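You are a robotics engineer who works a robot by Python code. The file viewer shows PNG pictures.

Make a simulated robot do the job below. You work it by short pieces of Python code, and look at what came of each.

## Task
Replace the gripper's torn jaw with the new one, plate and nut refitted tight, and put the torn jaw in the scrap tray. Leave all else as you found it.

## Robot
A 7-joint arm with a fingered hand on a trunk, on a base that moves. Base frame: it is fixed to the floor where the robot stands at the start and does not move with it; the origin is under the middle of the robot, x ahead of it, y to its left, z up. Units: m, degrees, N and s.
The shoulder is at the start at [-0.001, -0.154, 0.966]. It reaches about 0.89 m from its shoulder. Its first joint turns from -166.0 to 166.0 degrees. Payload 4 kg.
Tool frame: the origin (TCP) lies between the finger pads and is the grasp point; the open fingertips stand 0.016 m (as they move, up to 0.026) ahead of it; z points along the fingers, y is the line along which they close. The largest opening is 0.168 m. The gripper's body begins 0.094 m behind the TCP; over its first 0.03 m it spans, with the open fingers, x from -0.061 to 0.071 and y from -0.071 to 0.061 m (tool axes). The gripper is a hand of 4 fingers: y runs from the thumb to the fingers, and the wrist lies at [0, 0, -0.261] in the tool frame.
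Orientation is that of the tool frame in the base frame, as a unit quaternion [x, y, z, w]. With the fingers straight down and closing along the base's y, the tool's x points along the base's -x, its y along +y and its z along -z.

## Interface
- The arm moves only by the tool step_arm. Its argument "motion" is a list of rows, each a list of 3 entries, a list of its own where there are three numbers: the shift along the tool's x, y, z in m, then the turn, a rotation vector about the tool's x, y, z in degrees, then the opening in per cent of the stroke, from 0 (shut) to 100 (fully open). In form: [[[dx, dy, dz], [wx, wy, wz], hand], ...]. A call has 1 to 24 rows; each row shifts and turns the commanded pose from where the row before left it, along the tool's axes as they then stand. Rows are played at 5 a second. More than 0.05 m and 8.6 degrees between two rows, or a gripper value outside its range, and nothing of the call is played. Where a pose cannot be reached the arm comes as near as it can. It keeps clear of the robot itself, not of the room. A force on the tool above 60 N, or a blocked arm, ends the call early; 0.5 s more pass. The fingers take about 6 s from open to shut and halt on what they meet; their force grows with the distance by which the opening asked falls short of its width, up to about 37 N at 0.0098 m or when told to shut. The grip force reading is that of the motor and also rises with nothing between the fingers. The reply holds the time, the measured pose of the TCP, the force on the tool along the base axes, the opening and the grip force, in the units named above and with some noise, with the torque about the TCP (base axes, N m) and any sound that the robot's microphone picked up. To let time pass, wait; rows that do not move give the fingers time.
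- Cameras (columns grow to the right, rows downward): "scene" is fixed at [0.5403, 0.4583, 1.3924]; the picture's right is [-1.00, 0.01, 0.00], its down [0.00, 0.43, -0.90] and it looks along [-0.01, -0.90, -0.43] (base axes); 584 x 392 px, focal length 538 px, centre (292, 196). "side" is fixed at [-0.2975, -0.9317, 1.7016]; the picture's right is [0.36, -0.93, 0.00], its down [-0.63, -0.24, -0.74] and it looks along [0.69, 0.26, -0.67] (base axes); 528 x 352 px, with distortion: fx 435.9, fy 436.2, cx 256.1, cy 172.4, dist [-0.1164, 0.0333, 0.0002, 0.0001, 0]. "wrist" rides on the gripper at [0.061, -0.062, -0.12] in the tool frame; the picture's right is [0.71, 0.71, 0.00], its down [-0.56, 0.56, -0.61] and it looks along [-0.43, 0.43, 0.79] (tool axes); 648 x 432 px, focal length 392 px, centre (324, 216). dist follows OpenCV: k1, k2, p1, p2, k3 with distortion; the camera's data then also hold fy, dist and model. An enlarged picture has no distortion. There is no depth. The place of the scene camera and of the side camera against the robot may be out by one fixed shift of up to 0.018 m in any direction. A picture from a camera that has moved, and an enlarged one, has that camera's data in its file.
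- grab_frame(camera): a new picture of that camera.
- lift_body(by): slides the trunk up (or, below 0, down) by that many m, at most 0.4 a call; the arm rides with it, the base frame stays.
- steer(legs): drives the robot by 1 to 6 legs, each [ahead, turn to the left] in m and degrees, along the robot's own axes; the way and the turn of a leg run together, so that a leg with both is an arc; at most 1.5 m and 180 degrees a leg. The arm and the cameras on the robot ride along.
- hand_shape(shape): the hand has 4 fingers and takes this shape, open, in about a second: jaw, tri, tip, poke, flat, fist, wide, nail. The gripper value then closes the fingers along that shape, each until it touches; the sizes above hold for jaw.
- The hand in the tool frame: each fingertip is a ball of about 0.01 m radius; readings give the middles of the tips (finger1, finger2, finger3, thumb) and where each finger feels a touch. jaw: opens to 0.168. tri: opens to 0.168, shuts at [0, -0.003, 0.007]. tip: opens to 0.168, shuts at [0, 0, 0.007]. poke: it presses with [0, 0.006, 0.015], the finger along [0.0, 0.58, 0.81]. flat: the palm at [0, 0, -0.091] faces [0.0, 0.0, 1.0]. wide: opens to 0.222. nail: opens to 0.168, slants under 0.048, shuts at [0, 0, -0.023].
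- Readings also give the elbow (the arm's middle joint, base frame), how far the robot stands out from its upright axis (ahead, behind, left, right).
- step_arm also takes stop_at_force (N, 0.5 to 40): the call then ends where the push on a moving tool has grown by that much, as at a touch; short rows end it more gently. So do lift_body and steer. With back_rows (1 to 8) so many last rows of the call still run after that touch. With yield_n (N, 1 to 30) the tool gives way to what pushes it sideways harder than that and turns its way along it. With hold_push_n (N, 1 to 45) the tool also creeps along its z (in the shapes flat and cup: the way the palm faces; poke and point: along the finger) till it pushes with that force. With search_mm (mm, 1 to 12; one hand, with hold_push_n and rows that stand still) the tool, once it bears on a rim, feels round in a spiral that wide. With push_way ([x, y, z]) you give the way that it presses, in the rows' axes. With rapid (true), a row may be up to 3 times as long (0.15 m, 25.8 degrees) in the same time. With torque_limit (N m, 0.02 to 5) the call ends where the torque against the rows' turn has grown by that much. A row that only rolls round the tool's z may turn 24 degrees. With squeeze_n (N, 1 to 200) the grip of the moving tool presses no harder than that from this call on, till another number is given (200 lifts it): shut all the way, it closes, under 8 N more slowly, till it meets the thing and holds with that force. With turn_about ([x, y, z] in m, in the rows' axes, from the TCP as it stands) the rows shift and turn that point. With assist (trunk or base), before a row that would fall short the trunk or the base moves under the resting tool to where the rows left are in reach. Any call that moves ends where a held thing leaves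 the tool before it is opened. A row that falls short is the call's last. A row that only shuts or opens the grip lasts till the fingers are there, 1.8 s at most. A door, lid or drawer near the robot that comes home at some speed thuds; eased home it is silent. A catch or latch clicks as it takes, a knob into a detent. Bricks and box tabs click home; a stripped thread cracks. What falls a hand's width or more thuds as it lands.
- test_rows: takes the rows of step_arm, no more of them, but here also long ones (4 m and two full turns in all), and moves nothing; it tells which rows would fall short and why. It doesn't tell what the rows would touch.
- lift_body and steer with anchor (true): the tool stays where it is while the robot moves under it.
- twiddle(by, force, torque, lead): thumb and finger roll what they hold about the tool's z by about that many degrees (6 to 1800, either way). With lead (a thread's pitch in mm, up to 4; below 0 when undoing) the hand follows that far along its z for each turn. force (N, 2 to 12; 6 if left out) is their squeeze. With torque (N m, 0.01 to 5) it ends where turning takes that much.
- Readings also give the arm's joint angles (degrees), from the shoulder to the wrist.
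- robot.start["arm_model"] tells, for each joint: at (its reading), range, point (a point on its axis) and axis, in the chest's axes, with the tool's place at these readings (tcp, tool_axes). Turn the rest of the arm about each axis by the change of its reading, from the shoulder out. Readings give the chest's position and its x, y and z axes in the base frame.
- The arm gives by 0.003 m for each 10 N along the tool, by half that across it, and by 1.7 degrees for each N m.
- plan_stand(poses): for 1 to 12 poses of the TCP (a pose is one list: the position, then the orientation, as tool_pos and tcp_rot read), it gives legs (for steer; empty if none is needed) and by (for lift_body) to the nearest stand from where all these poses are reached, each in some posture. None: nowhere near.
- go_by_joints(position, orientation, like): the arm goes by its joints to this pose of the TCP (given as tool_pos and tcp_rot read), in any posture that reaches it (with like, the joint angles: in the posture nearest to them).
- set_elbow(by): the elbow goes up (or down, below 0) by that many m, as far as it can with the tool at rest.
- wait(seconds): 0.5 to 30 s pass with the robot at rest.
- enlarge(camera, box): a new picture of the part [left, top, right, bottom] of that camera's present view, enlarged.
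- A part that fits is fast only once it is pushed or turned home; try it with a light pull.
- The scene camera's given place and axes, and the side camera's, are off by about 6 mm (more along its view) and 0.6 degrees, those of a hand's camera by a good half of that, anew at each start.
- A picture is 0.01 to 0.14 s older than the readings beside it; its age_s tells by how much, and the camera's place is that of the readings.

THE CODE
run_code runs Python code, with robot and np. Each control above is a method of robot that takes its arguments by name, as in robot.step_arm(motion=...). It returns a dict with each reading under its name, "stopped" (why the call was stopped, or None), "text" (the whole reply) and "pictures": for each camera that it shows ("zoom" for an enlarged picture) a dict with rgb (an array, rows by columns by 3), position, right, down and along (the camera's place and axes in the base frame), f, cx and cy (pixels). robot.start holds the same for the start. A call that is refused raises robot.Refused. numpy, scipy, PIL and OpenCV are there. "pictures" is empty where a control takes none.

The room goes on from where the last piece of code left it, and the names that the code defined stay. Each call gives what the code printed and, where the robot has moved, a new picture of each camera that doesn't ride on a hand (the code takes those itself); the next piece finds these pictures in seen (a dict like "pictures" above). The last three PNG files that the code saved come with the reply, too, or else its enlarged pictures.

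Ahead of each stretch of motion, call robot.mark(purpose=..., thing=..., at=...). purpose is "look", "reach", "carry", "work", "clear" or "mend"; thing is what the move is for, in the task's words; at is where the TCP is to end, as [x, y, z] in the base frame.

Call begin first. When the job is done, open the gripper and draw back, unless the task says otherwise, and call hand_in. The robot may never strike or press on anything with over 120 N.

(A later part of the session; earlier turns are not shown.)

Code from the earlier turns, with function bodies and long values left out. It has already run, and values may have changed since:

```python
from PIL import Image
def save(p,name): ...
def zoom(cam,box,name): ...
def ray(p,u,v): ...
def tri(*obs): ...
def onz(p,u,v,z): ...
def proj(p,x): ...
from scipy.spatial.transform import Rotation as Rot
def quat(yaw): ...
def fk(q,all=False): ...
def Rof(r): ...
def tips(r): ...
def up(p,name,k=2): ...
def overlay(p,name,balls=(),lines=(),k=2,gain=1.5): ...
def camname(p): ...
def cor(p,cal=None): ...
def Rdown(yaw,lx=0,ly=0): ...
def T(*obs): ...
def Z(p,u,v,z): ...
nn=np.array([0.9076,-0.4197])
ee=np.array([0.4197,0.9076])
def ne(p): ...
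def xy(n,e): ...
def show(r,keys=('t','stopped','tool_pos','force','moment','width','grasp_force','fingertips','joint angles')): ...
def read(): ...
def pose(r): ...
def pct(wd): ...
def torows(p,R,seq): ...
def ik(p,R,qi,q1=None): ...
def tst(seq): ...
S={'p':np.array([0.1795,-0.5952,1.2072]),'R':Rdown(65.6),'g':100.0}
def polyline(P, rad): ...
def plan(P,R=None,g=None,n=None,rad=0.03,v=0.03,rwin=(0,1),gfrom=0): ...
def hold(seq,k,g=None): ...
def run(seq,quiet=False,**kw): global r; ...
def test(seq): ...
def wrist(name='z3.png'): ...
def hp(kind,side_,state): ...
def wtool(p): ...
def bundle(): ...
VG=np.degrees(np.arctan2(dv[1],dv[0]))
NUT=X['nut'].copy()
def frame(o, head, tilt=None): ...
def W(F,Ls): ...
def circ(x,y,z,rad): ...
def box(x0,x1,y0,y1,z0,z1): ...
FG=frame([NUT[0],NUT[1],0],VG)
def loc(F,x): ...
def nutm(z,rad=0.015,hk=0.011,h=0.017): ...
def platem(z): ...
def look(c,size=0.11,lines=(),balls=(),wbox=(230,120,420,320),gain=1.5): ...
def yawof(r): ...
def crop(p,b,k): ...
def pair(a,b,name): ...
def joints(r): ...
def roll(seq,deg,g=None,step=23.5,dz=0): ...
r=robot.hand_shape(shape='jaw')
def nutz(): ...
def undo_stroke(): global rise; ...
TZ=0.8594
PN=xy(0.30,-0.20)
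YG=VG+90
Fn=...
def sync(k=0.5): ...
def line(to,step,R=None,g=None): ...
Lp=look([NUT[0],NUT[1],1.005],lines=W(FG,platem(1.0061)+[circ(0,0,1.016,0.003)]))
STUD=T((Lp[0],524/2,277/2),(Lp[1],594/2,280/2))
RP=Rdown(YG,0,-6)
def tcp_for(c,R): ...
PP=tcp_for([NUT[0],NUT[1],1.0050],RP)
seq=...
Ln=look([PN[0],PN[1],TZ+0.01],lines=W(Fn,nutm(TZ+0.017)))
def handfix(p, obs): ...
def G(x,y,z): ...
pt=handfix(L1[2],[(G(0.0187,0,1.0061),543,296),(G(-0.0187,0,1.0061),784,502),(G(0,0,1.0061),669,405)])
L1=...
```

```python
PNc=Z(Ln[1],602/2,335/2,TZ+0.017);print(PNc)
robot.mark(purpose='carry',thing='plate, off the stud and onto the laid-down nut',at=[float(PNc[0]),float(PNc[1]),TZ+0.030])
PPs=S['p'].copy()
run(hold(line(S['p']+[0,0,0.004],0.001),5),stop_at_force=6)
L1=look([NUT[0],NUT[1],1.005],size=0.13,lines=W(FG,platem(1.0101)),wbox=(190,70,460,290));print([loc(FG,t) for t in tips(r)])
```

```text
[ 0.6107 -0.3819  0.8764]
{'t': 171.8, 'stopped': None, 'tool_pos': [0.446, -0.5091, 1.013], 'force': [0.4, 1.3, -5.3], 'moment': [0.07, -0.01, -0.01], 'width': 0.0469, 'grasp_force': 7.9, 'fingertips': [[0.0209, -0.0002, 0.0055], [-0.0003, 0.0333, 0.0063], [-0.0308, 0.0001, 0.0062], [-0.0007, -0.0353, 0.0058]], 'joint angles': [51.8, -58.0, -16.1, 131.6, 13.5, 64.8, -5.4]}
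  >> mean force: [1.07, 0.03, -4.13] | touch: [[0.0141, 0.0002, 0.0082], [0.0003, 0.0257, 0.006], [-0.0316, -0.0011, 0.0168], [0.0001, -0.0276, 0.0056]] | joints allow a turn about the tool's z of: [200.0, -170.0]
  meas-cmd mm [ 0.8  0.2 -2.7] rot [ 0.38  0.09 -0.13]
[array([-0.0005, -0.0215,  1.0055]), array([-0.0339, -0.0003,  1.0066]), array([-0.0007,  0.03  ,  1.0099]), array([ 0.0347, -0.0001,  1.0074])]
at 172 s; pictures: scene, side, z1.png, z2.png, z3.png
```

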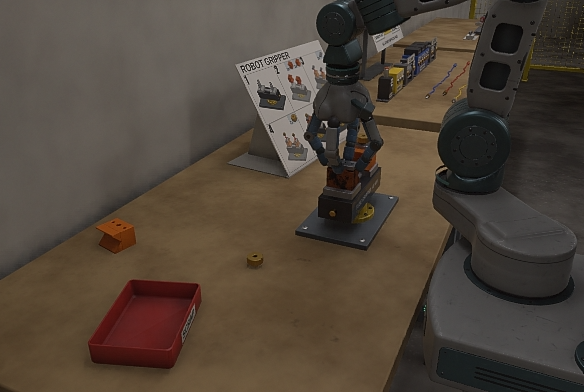

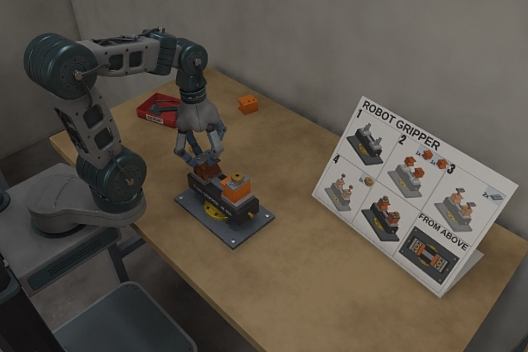

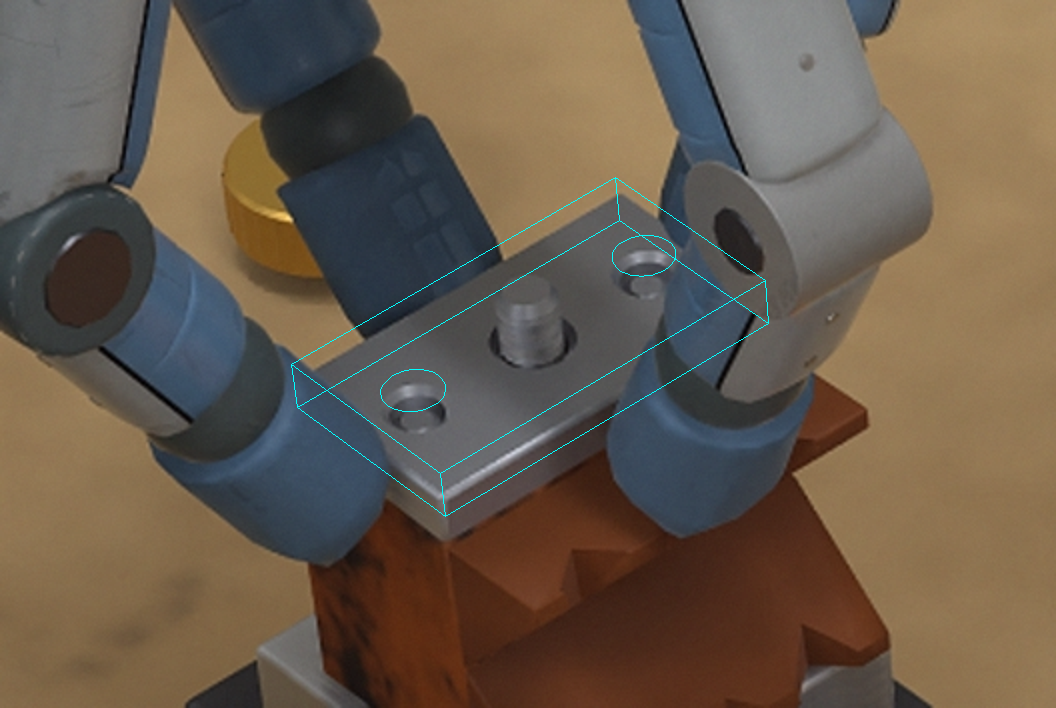

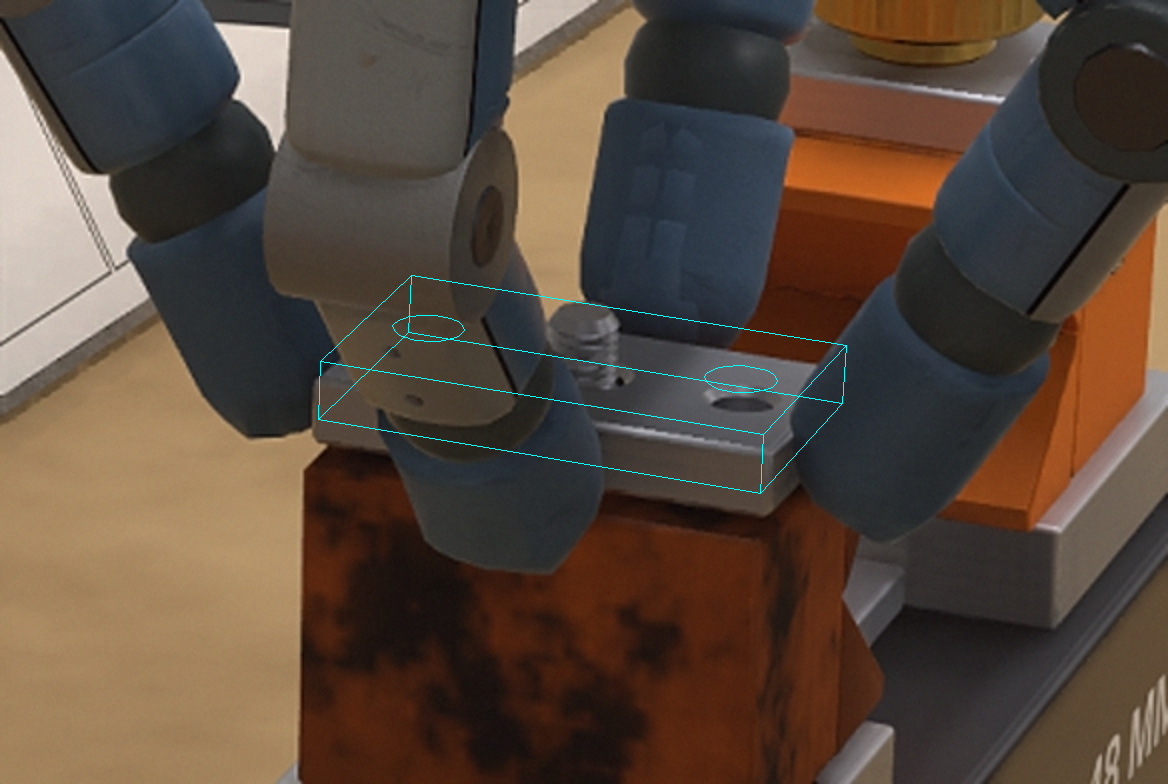

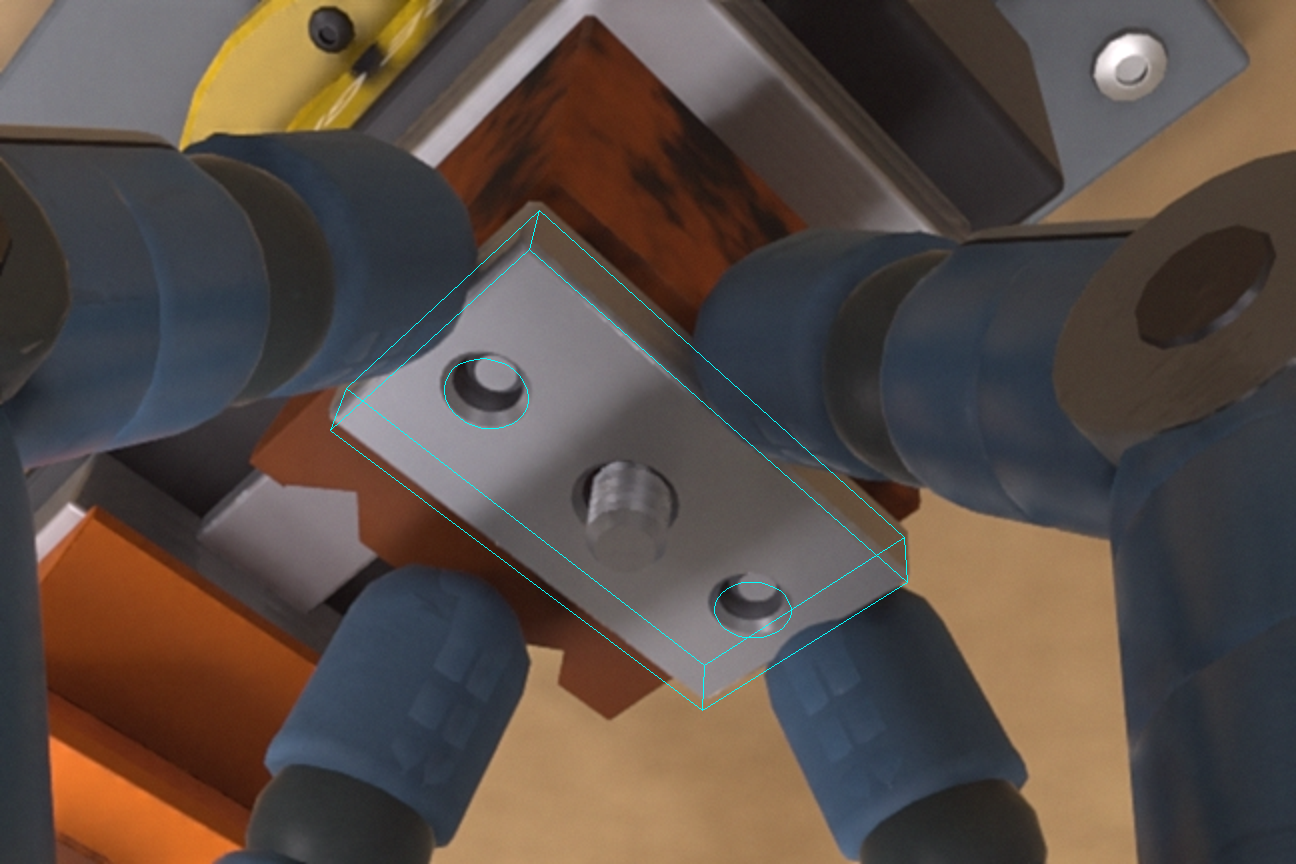

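```python
c0=S['p']+S['R'].apply([0,0,0.0067]);RP2=Rdown(YG,0,-9)
run(hold(line(tcp_for(c0,RP2),0.00013,RP2),7),stop_at_force=6)
L1=look([NUT[0],NUT[1],1.005],size=0.13,lines=W(FG,platem(1.0101)),wbox=(190,70,460,290));print([loc(FG,t) for t in tips(r)])
```

```text
{'t': 174.4, 'stopped': None, 'tool_pos': [0.4471, -0.5084, 1.0151], 'force': [1.5, 2.1, 0.1], 'moment': [0.06, -0.01, 0.01], 'width': 0.046, 'grasp_force': 7.6, 'fingertips': [[0.0209, -0.0002, 0.0055], [-0.0004, 0.0329, 0.0062], [-0.0248, 0.0007, 0.0043], [-0.0007, -0.0353, 0.0058]], 'joint angles': [49.7, -60.7, -16.9, 132.4, 20.4, 64.7, -6.9]}
  >> mean force: [1.05, 2.38, -0.67] | touch: [[0.015, 0.0, 0.008], [0.0003, 0.0267, 0.0057], [-0.0166, -0.0003, 0.0078], [-0.0005, -0.0279, 0.006]] | joints allow a turn about the tool's z of: [200.0, -160.0]
  meas-cmd mm [ 1.8  0.6 -0.5] rot [ 0.21 -0.3  -0.24]
[array([-0.0013, -0.0222,  1.0065]), array([-0.0343, -0.0009,  1.0091]), array([-0.002 ,  0.0228,  1.0146]), array([ 0.0339, -0.0009,  1.0094])]
at 174 s; pictures: scene, side, z1.png, z2.png, z3.png
```

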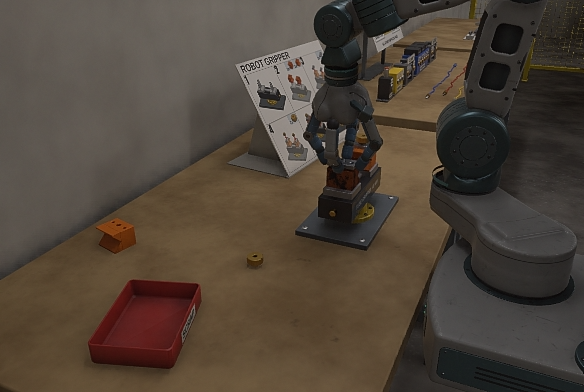

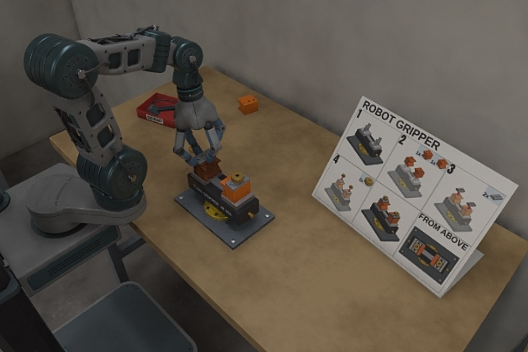

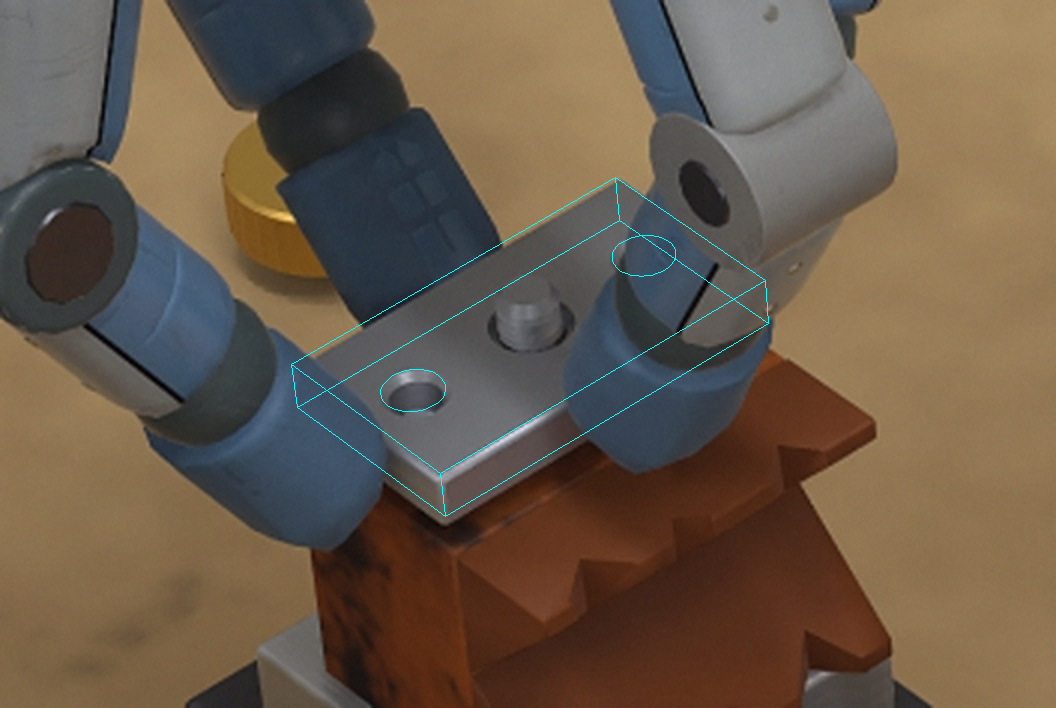

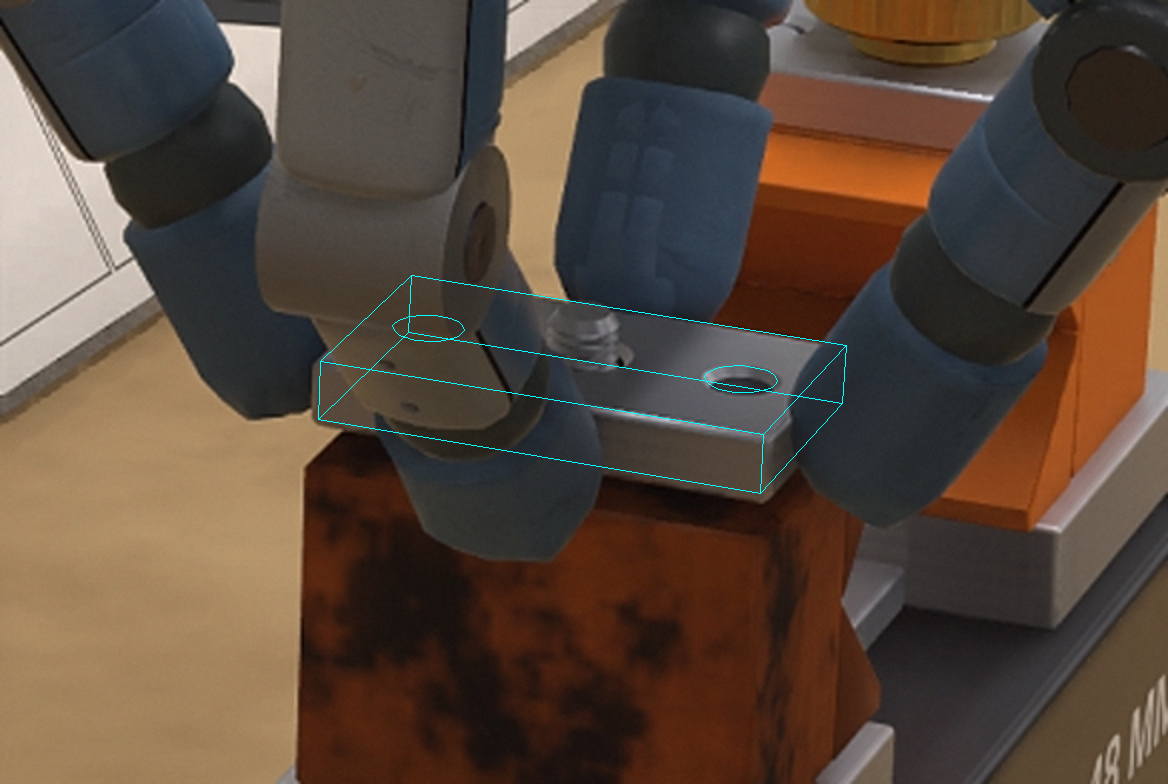

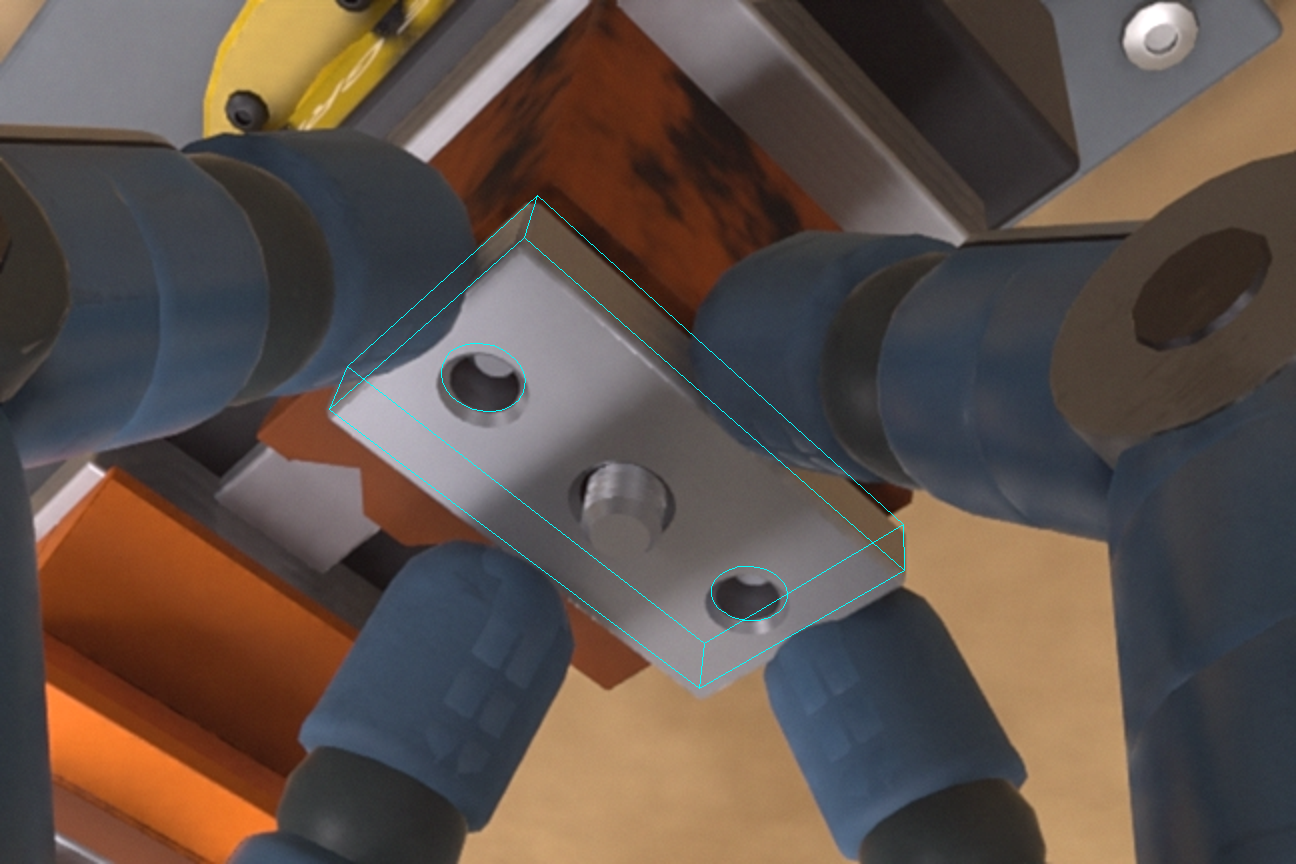

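```python
E3=np.r_[ee,0];N3=np.r_[nn,0];UP=np.array([0,0,1.])
# plate top centre in the tool frame
PLT=S['R'].inv().apply(G(0,0,1.0098)-(S['p']+0.0005*E3));print(PLT)
run(plan([S['p']+0.0005*E3+0.003*UP,S['p']+0.0006*E3+0.016*UP],n=5,rad=0.002),stop_at_force=6)
if not r['stopped']:
    tgt=np.array([PNc[0],PNc[1],TZ+0.017+0.0075])-S['R'].apply(PLT)
    seq=plan([S['p']+0.03*UP,[tgt[0]-0.015,tgt[1]-0.012,1.02],[tgt[0],tgt[1],0.94],tgt+0.010*UP],RP2,rad=[(0.022,0.06),0.06,0.04],v=0.028)
    print(len(seq),test(seq));run(seq)
    Fn=frame([PNc[0],PNc[1],0],VG)
    L1=look([PNc[0],PNc[1],TZ+0.025],size=0.13,lines=W(Fn,nutm(TZ+0.017)+platem(TZ+0.0345)),wbox=(190,70,460,290))
```

```text
[-0.0006 -0.      0.006 ]
{'t': 175.9, 'stopped': None, 'tool_pos': [0.4487, -0.5064, 1.0309], 'force': [0.9, -0.5, -0.2], 'moment': [-0.02, -0.02, -0.03], 'width': 0.0482, 'grasp_force': 7.4, 'fingertips': [[0.0194, -0.0002, 0.0064], [-0.0004, 0.0329, 0.0062], [-0.0248, 0.0007, 0.0043], [-0.0007, -0.0353, 0.0058]], 'joint angles': [49.2, -61.3, -18.0, 130.1, 23.4, 68.0, -9.1]}
  >> touch: [[0.0132, 0.0001, 0.0068], [-0.0002, 0.0256, 0.0058], [-0.0169, 0.0005, 0.0066], [0.0001, -0.0277, 0.0055]] | joints allow a turn about the tool's z of: [200.0, -160.0]
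  meas-cmd mm [ 3.1  2.1 -0.7] rot [ 0.21 -0.3  -0.24]
17 every row is in reach
{'t': 179.9, 'stopped': None, 'tool_pos': [0.612, -0.3785, 0.8993], 'force': [0.6, 1.1, -1.0], 'moment': [-0.01, 0.01, -0.03], 'width': 0.0484, 'grasp_force': 8.3, 'fingertips': [[0.0194, -0.0002, 0.0064], [-0.0004, 0.0329, 0.0062], [-0.0256, -0.0005, 0.0036], [-0.0007, -0.0353, 0.0058]], 'joint angles': [28.2, -59.3, 16.1, 121.3, 11.0, 46.6, 23.8]}
  >> touch: [[0.0135, -0.0006, 0.0073], [-0.0006, 0.0261, 0.0063], [-0.017, 0.0003, 0.0074], [-0.0003, -0.0282, 0.0056]] | joints allow a turn about the tool's z of: [150.0, -190.0]
  meas-cmd mm [ 0.6  2.  -0.4] rot [ 0.15 -0.2  -0.24]
at 180 s; pictures: scene, side, z1.png, z2.png, z3.png
```

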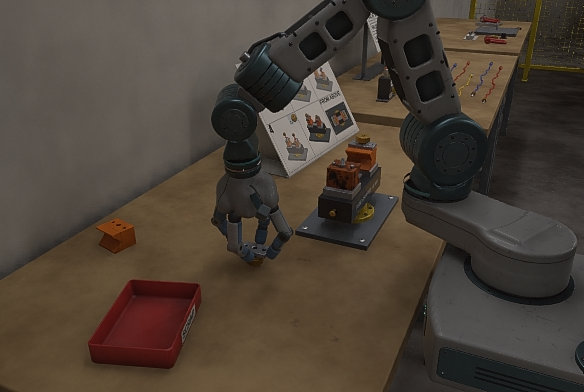

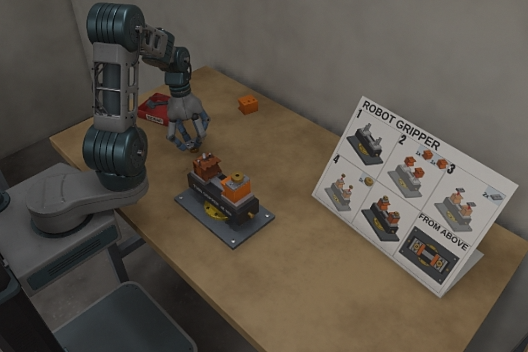

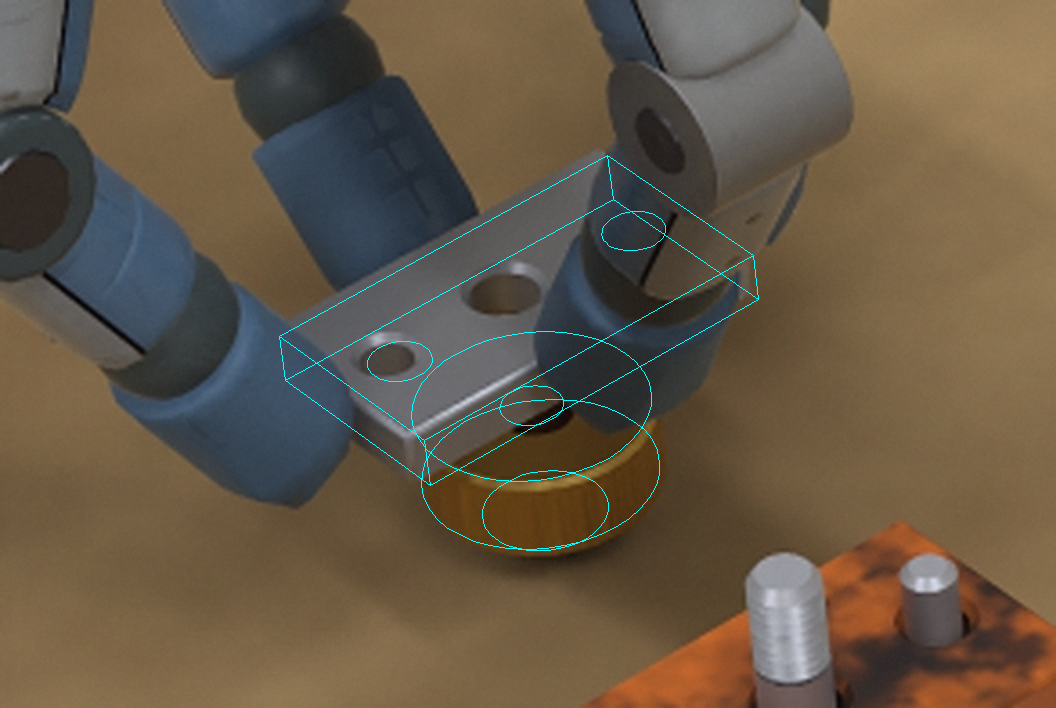

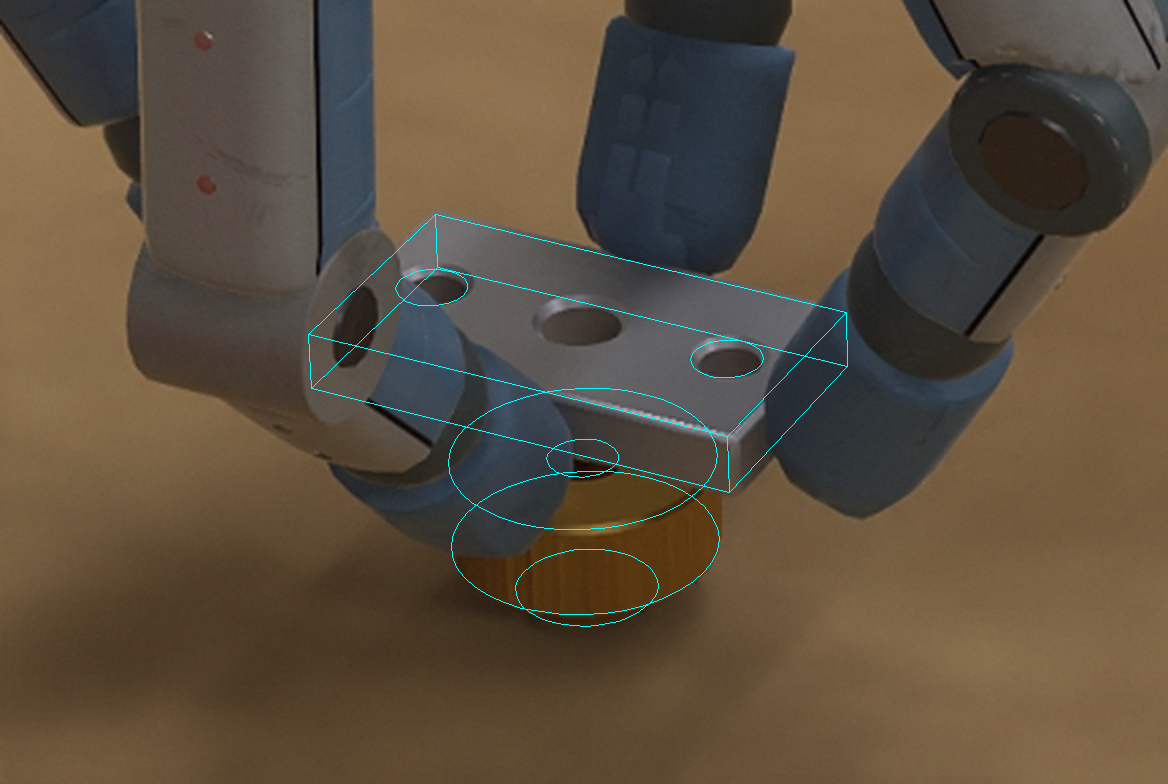

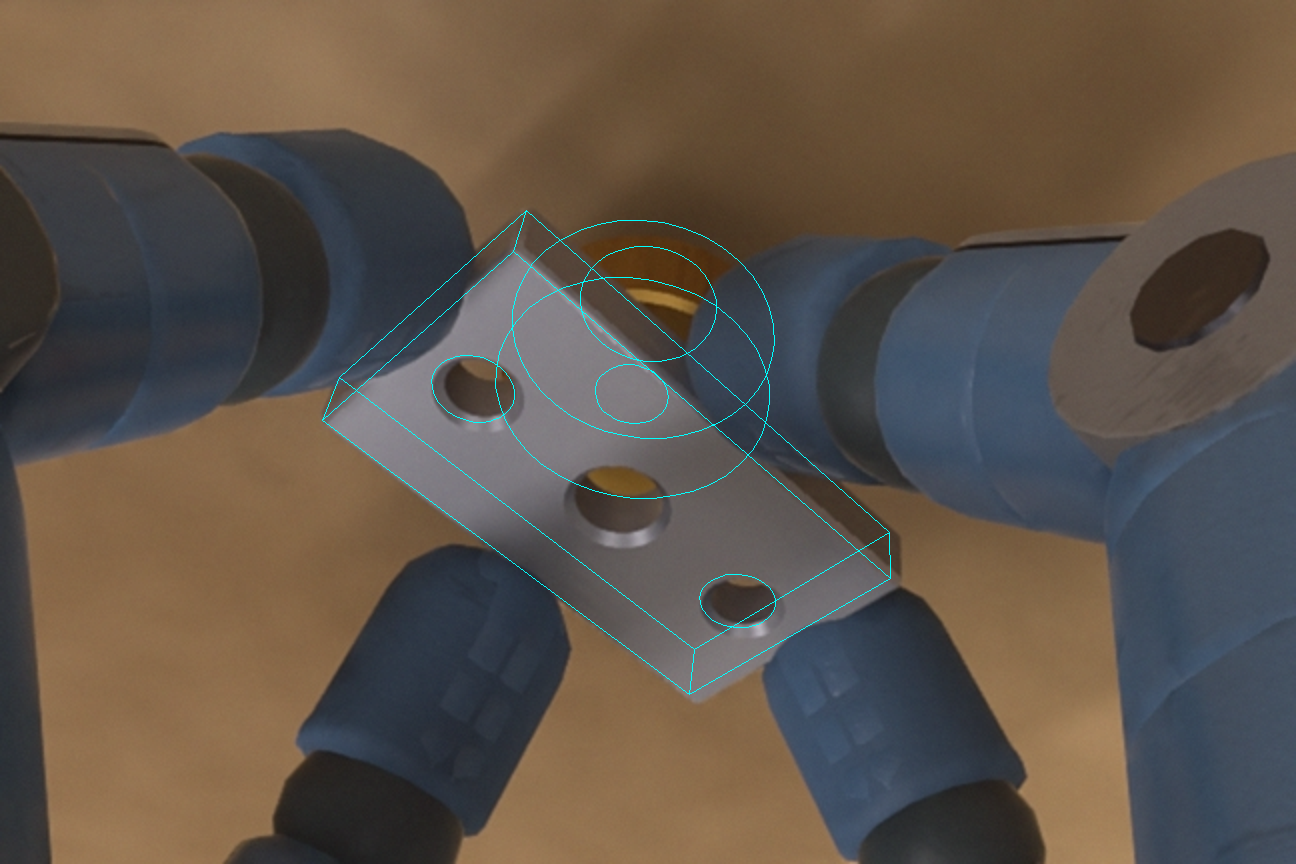

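```python
def T2(*obs): return T(*[(p,u/2,v/2) for p,u,v in obs])
pc,e=T2((L1[0],505,288),(L1[1],577,320));nc,e2=T2((L1[0],537,412),(Ln[1],602,335));print(pc,e,nc,e2)
PNc=nc.copy()
d=(nc-pc)*[1,1,0]+0.0006*E3;print(d)
p1=S['p']+d-0.004*UP
seq=line(p1,0.002);S0=dict(S);S['p']=p1;seq+=line(p1-0.009*UP,0.0012);S.update(S0)
run(seq,stop_at_force=2.0)
S['p'][:2]=p1[:2]
Fn=frame([PNc[0],PNc[1],0],VG)
L1=look([PNc[0],PNc[1],TZ+0.02],size=0.13,lines=W(Fn,platem(PNc[2]+0.0075)),wbox=(190,70,460,290))
```

```text
[ 0.6106 -0.3804  0.895 ] [0.0002, 0.0002] [ 0.6107 -0.3827  0.8758] [0.0002, 0.0002]
[ 0.0003 -0.0017  0.    ]
{'t': 182.5, 'stopped': "stopped in row 11: the force on the tool changed by as much as was asked; the commanded pose now lies on the row's line, as far along as the tool got", 'tool_pos': [0.6143, -0.3816, 0.8894], 'force': [-0.1, 0.8, 1.5], 'moment': [0.04, 0.01, 0.01], 'width': 0.0484, 'grasp_force': 8.4, 'fingertips': [[0.0194, -0.0002, 0.0064], [-0.0004, 0.0329, 0.0062], [-0.0256, -0.0005, 0.0036], [-0.0007, -0.0353, 0.0058]], 'joint angles': [28.4, -58.9, 17.8, 121.5, 10.6, 44.6, 23.8]}
  >> touch: [[0.0129, -0.0002, 0.0072], [-0.0001, 0.026, 0.006], [-0.017, 0.0, 0.0071], [-0.0003, -0.0278, 0.0058]] | joints allow a turn about the tool's z of: [150.0, -190.0] | stopped in row 11: the force on the tool changed by as much as was asked; the commanded pose now lies on the row's line, as far along as the tool got
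  meas-cmd mm [0. 0. 0.] rot [ 0.25 -0.13 -0.09]
at 183 s; pictures: scene, side, z1.png, z2.png, z3.png
```

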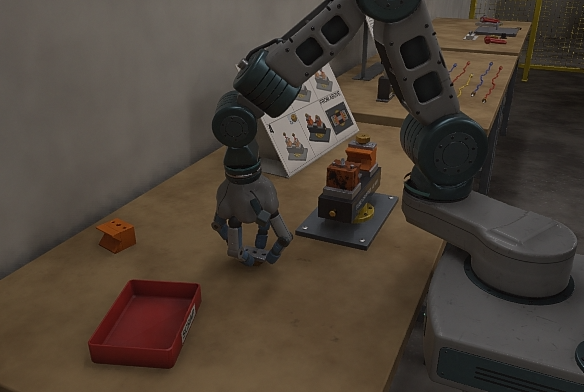

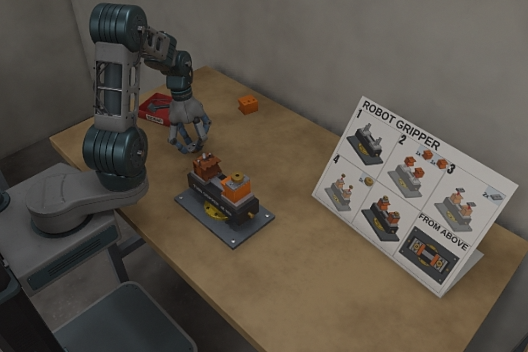

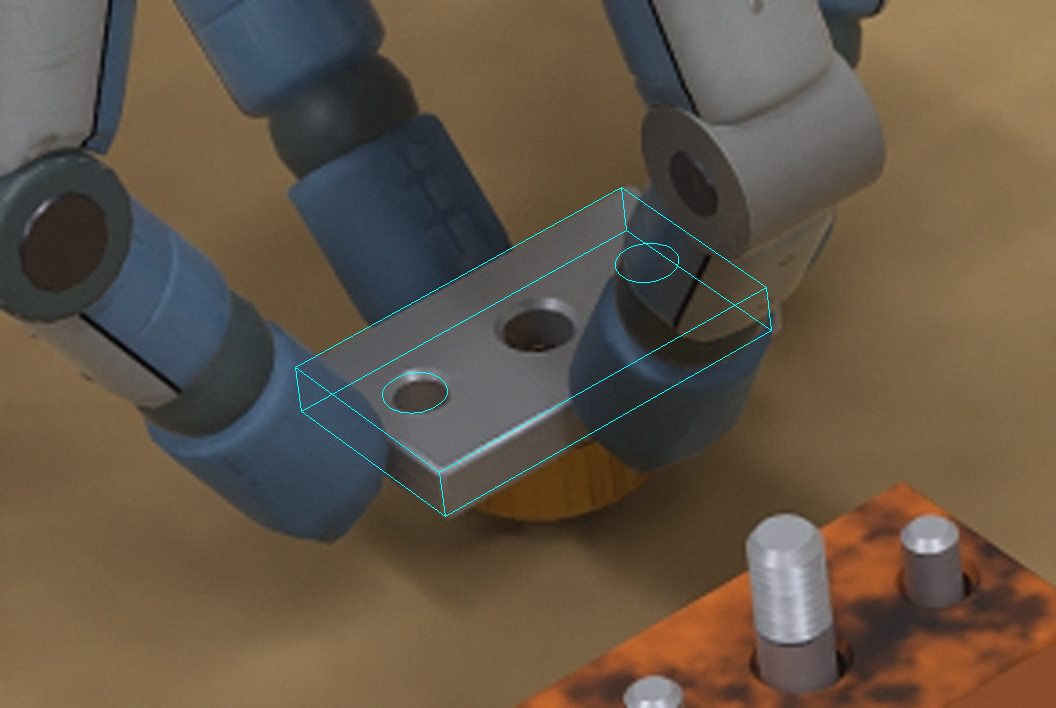

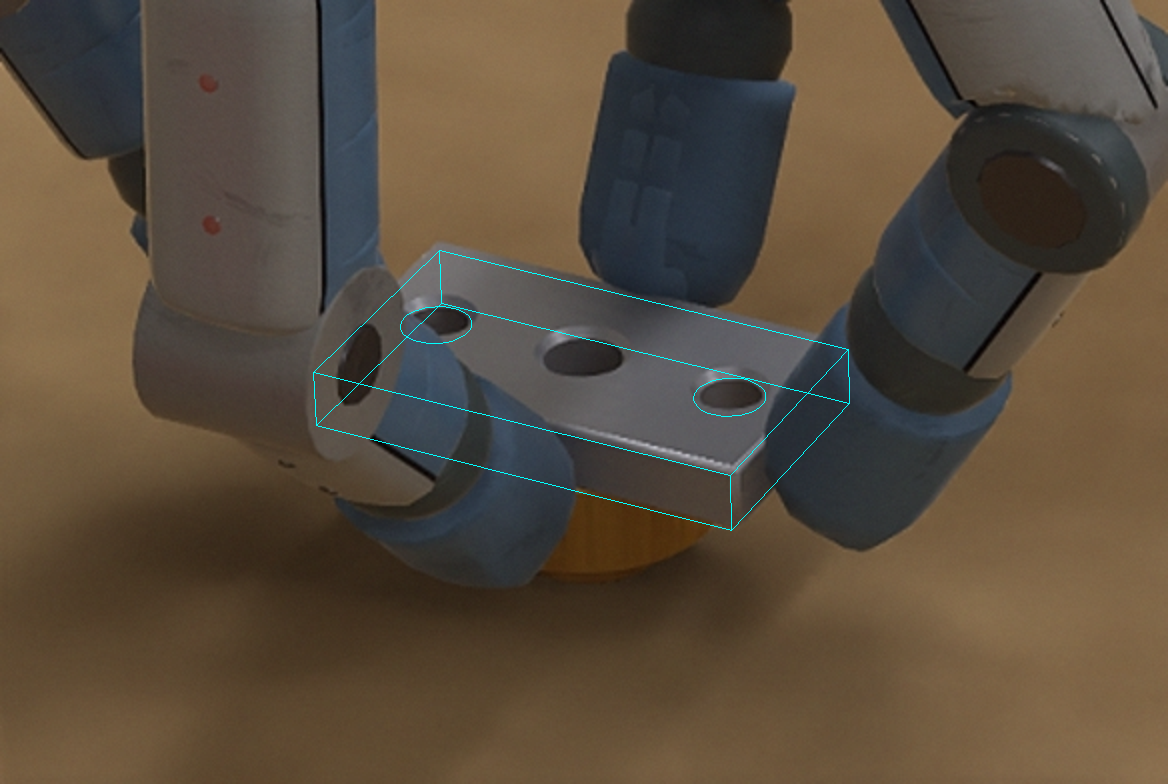

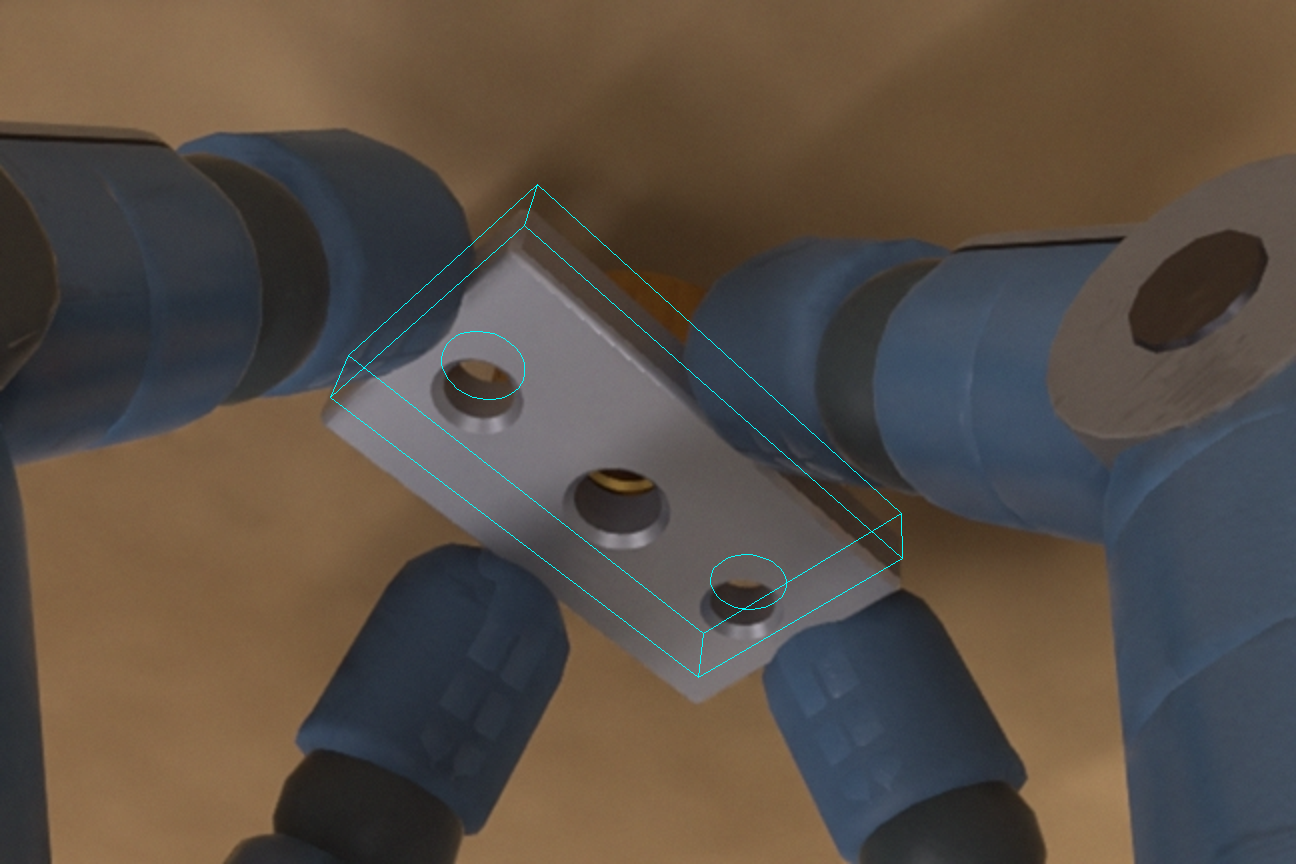

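```python
PLATE_REST=T2((L1[0],537,324),(L1[1],579,351))[0];print(PLATE_REST)
S['p'][:2]=(S['p'][:2]+[0.001,0.0005]);S['R']=Rot.from_rotvec(0.9*(pose(r)[1]*S['R'].inv()).as_rotvec())*S['R']
robot.mark(purpose='clear',thing='plate',at=[float(PNc[0]),float(PNc[1]),0.93])
run(hold([],2,pct(0.064)))
def jawm(z):
    a,b,c,h=0.0267,0.0156,0.0327,0.040
    prof=[(-b,0),(c,0),(c,-0.0025),(b+0.0005,-h/2),(c,-h+0.0025),(c,-h),(-b,-h),(-b,0)]
    return [[[s*a,y,z+zz] for y,zz in prof] for s in(-1,1)]+[[[-a,y,z+zz],[a,y,z+zz]] for y,zz in (prof[0],prof[1],prof[5],prof[6])]+[circ(-.0185,0,z,.004),circ(.0185,0,z,.004),circ(0,0,z,.005)]
RJ=Rdown(YG);JC=0.008
PJ=tcp_for(G(0,JC,0.9960),RJ)
if 'touch' not in r and min(np.linalg.norm(np.array(r['fingertips'])[:,:2],axis=1))>0.03:
    robot.mark(purpose='reach',thing='torn jaw',at=[float(v) for v in PJ])
    seq=plan([[*S['p'][:2],0.95],[PN[0]-0.02,PN[1]-0.015,1.06],[PJ[0]+0.004,PJ[1]+0.003,1.06],PJ+0.022*UP],RJ,rad=[0.04,0.07,(0.06,0.022)],v=0.034,rwin=(0.1,0.9))
    print(len(seq),test(seq));run(seq);sync()
    L1=look([NUT[0],NUT[1],1.0],size=0.14,lines=W(FG,jawm(0.9985)),wbox=(190,70,460,290))
```

```text
[ 0.6109 -0.3834  0.884 ]
{'t': 183.9, 'stopped': None, 'tool_pos': [0.6143, -0.3817, 0.8892], 'force': [0.7, 0.1, 0.5], 'moment': [-0.01, -0.02, 0.0], 'width': 0.0642, 'grasp_force': 0.1, 'fingertips': [[0.0402, -0.0001, 0.006], [-0.0001, 0.0401, 0.0062], [-0.0403, -0.0001, 0.008], [-0.0001, -0.0423, 0.0064]], 'joint angles': [28.4, -58.9, 17.8, 121.6, 10.7, 44.5, 23.8]}
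  >> mean force: [-0.07, 0.01, 0.5] | joints allow a turn about the tool's z of: [150.0, -190.0]
  meas-cmd mm [ 1.6 -0.  -0.2] rot [-0.17 -0.14 -0.09]
16 every row is in reach
{'t': 187.6, 'stopped': None, 'tool_pos': [0.4431, -0.5174, 1.0249], 'force': [0.6, 0.1, -0.2], 'moment': [-0.01, 0.0, 0.02], 'width': 0.0643, 'grasp_force': 0.1, 'fingertips': [[0.0402, -0.0001, 0.006], [-0.0001, 0.0401, 0.0062], [-0.0403, -0.0001, 0.008], [-0.0001, -0.0423, 0.0064]], 'joint angles': [56.6, -52.6, -14.7, 127.2, 0.7, 67.6, -4.6]}
  >> joints allow a turn about the tool's z of: [200.0, -170.0]
  meas-cmd mm [ 1.6 -0.2  0.2] rot [-0.15  0.45  0.23]
at 188 s; pictures: scene, side, z1.png, z2.png, z3.png
```

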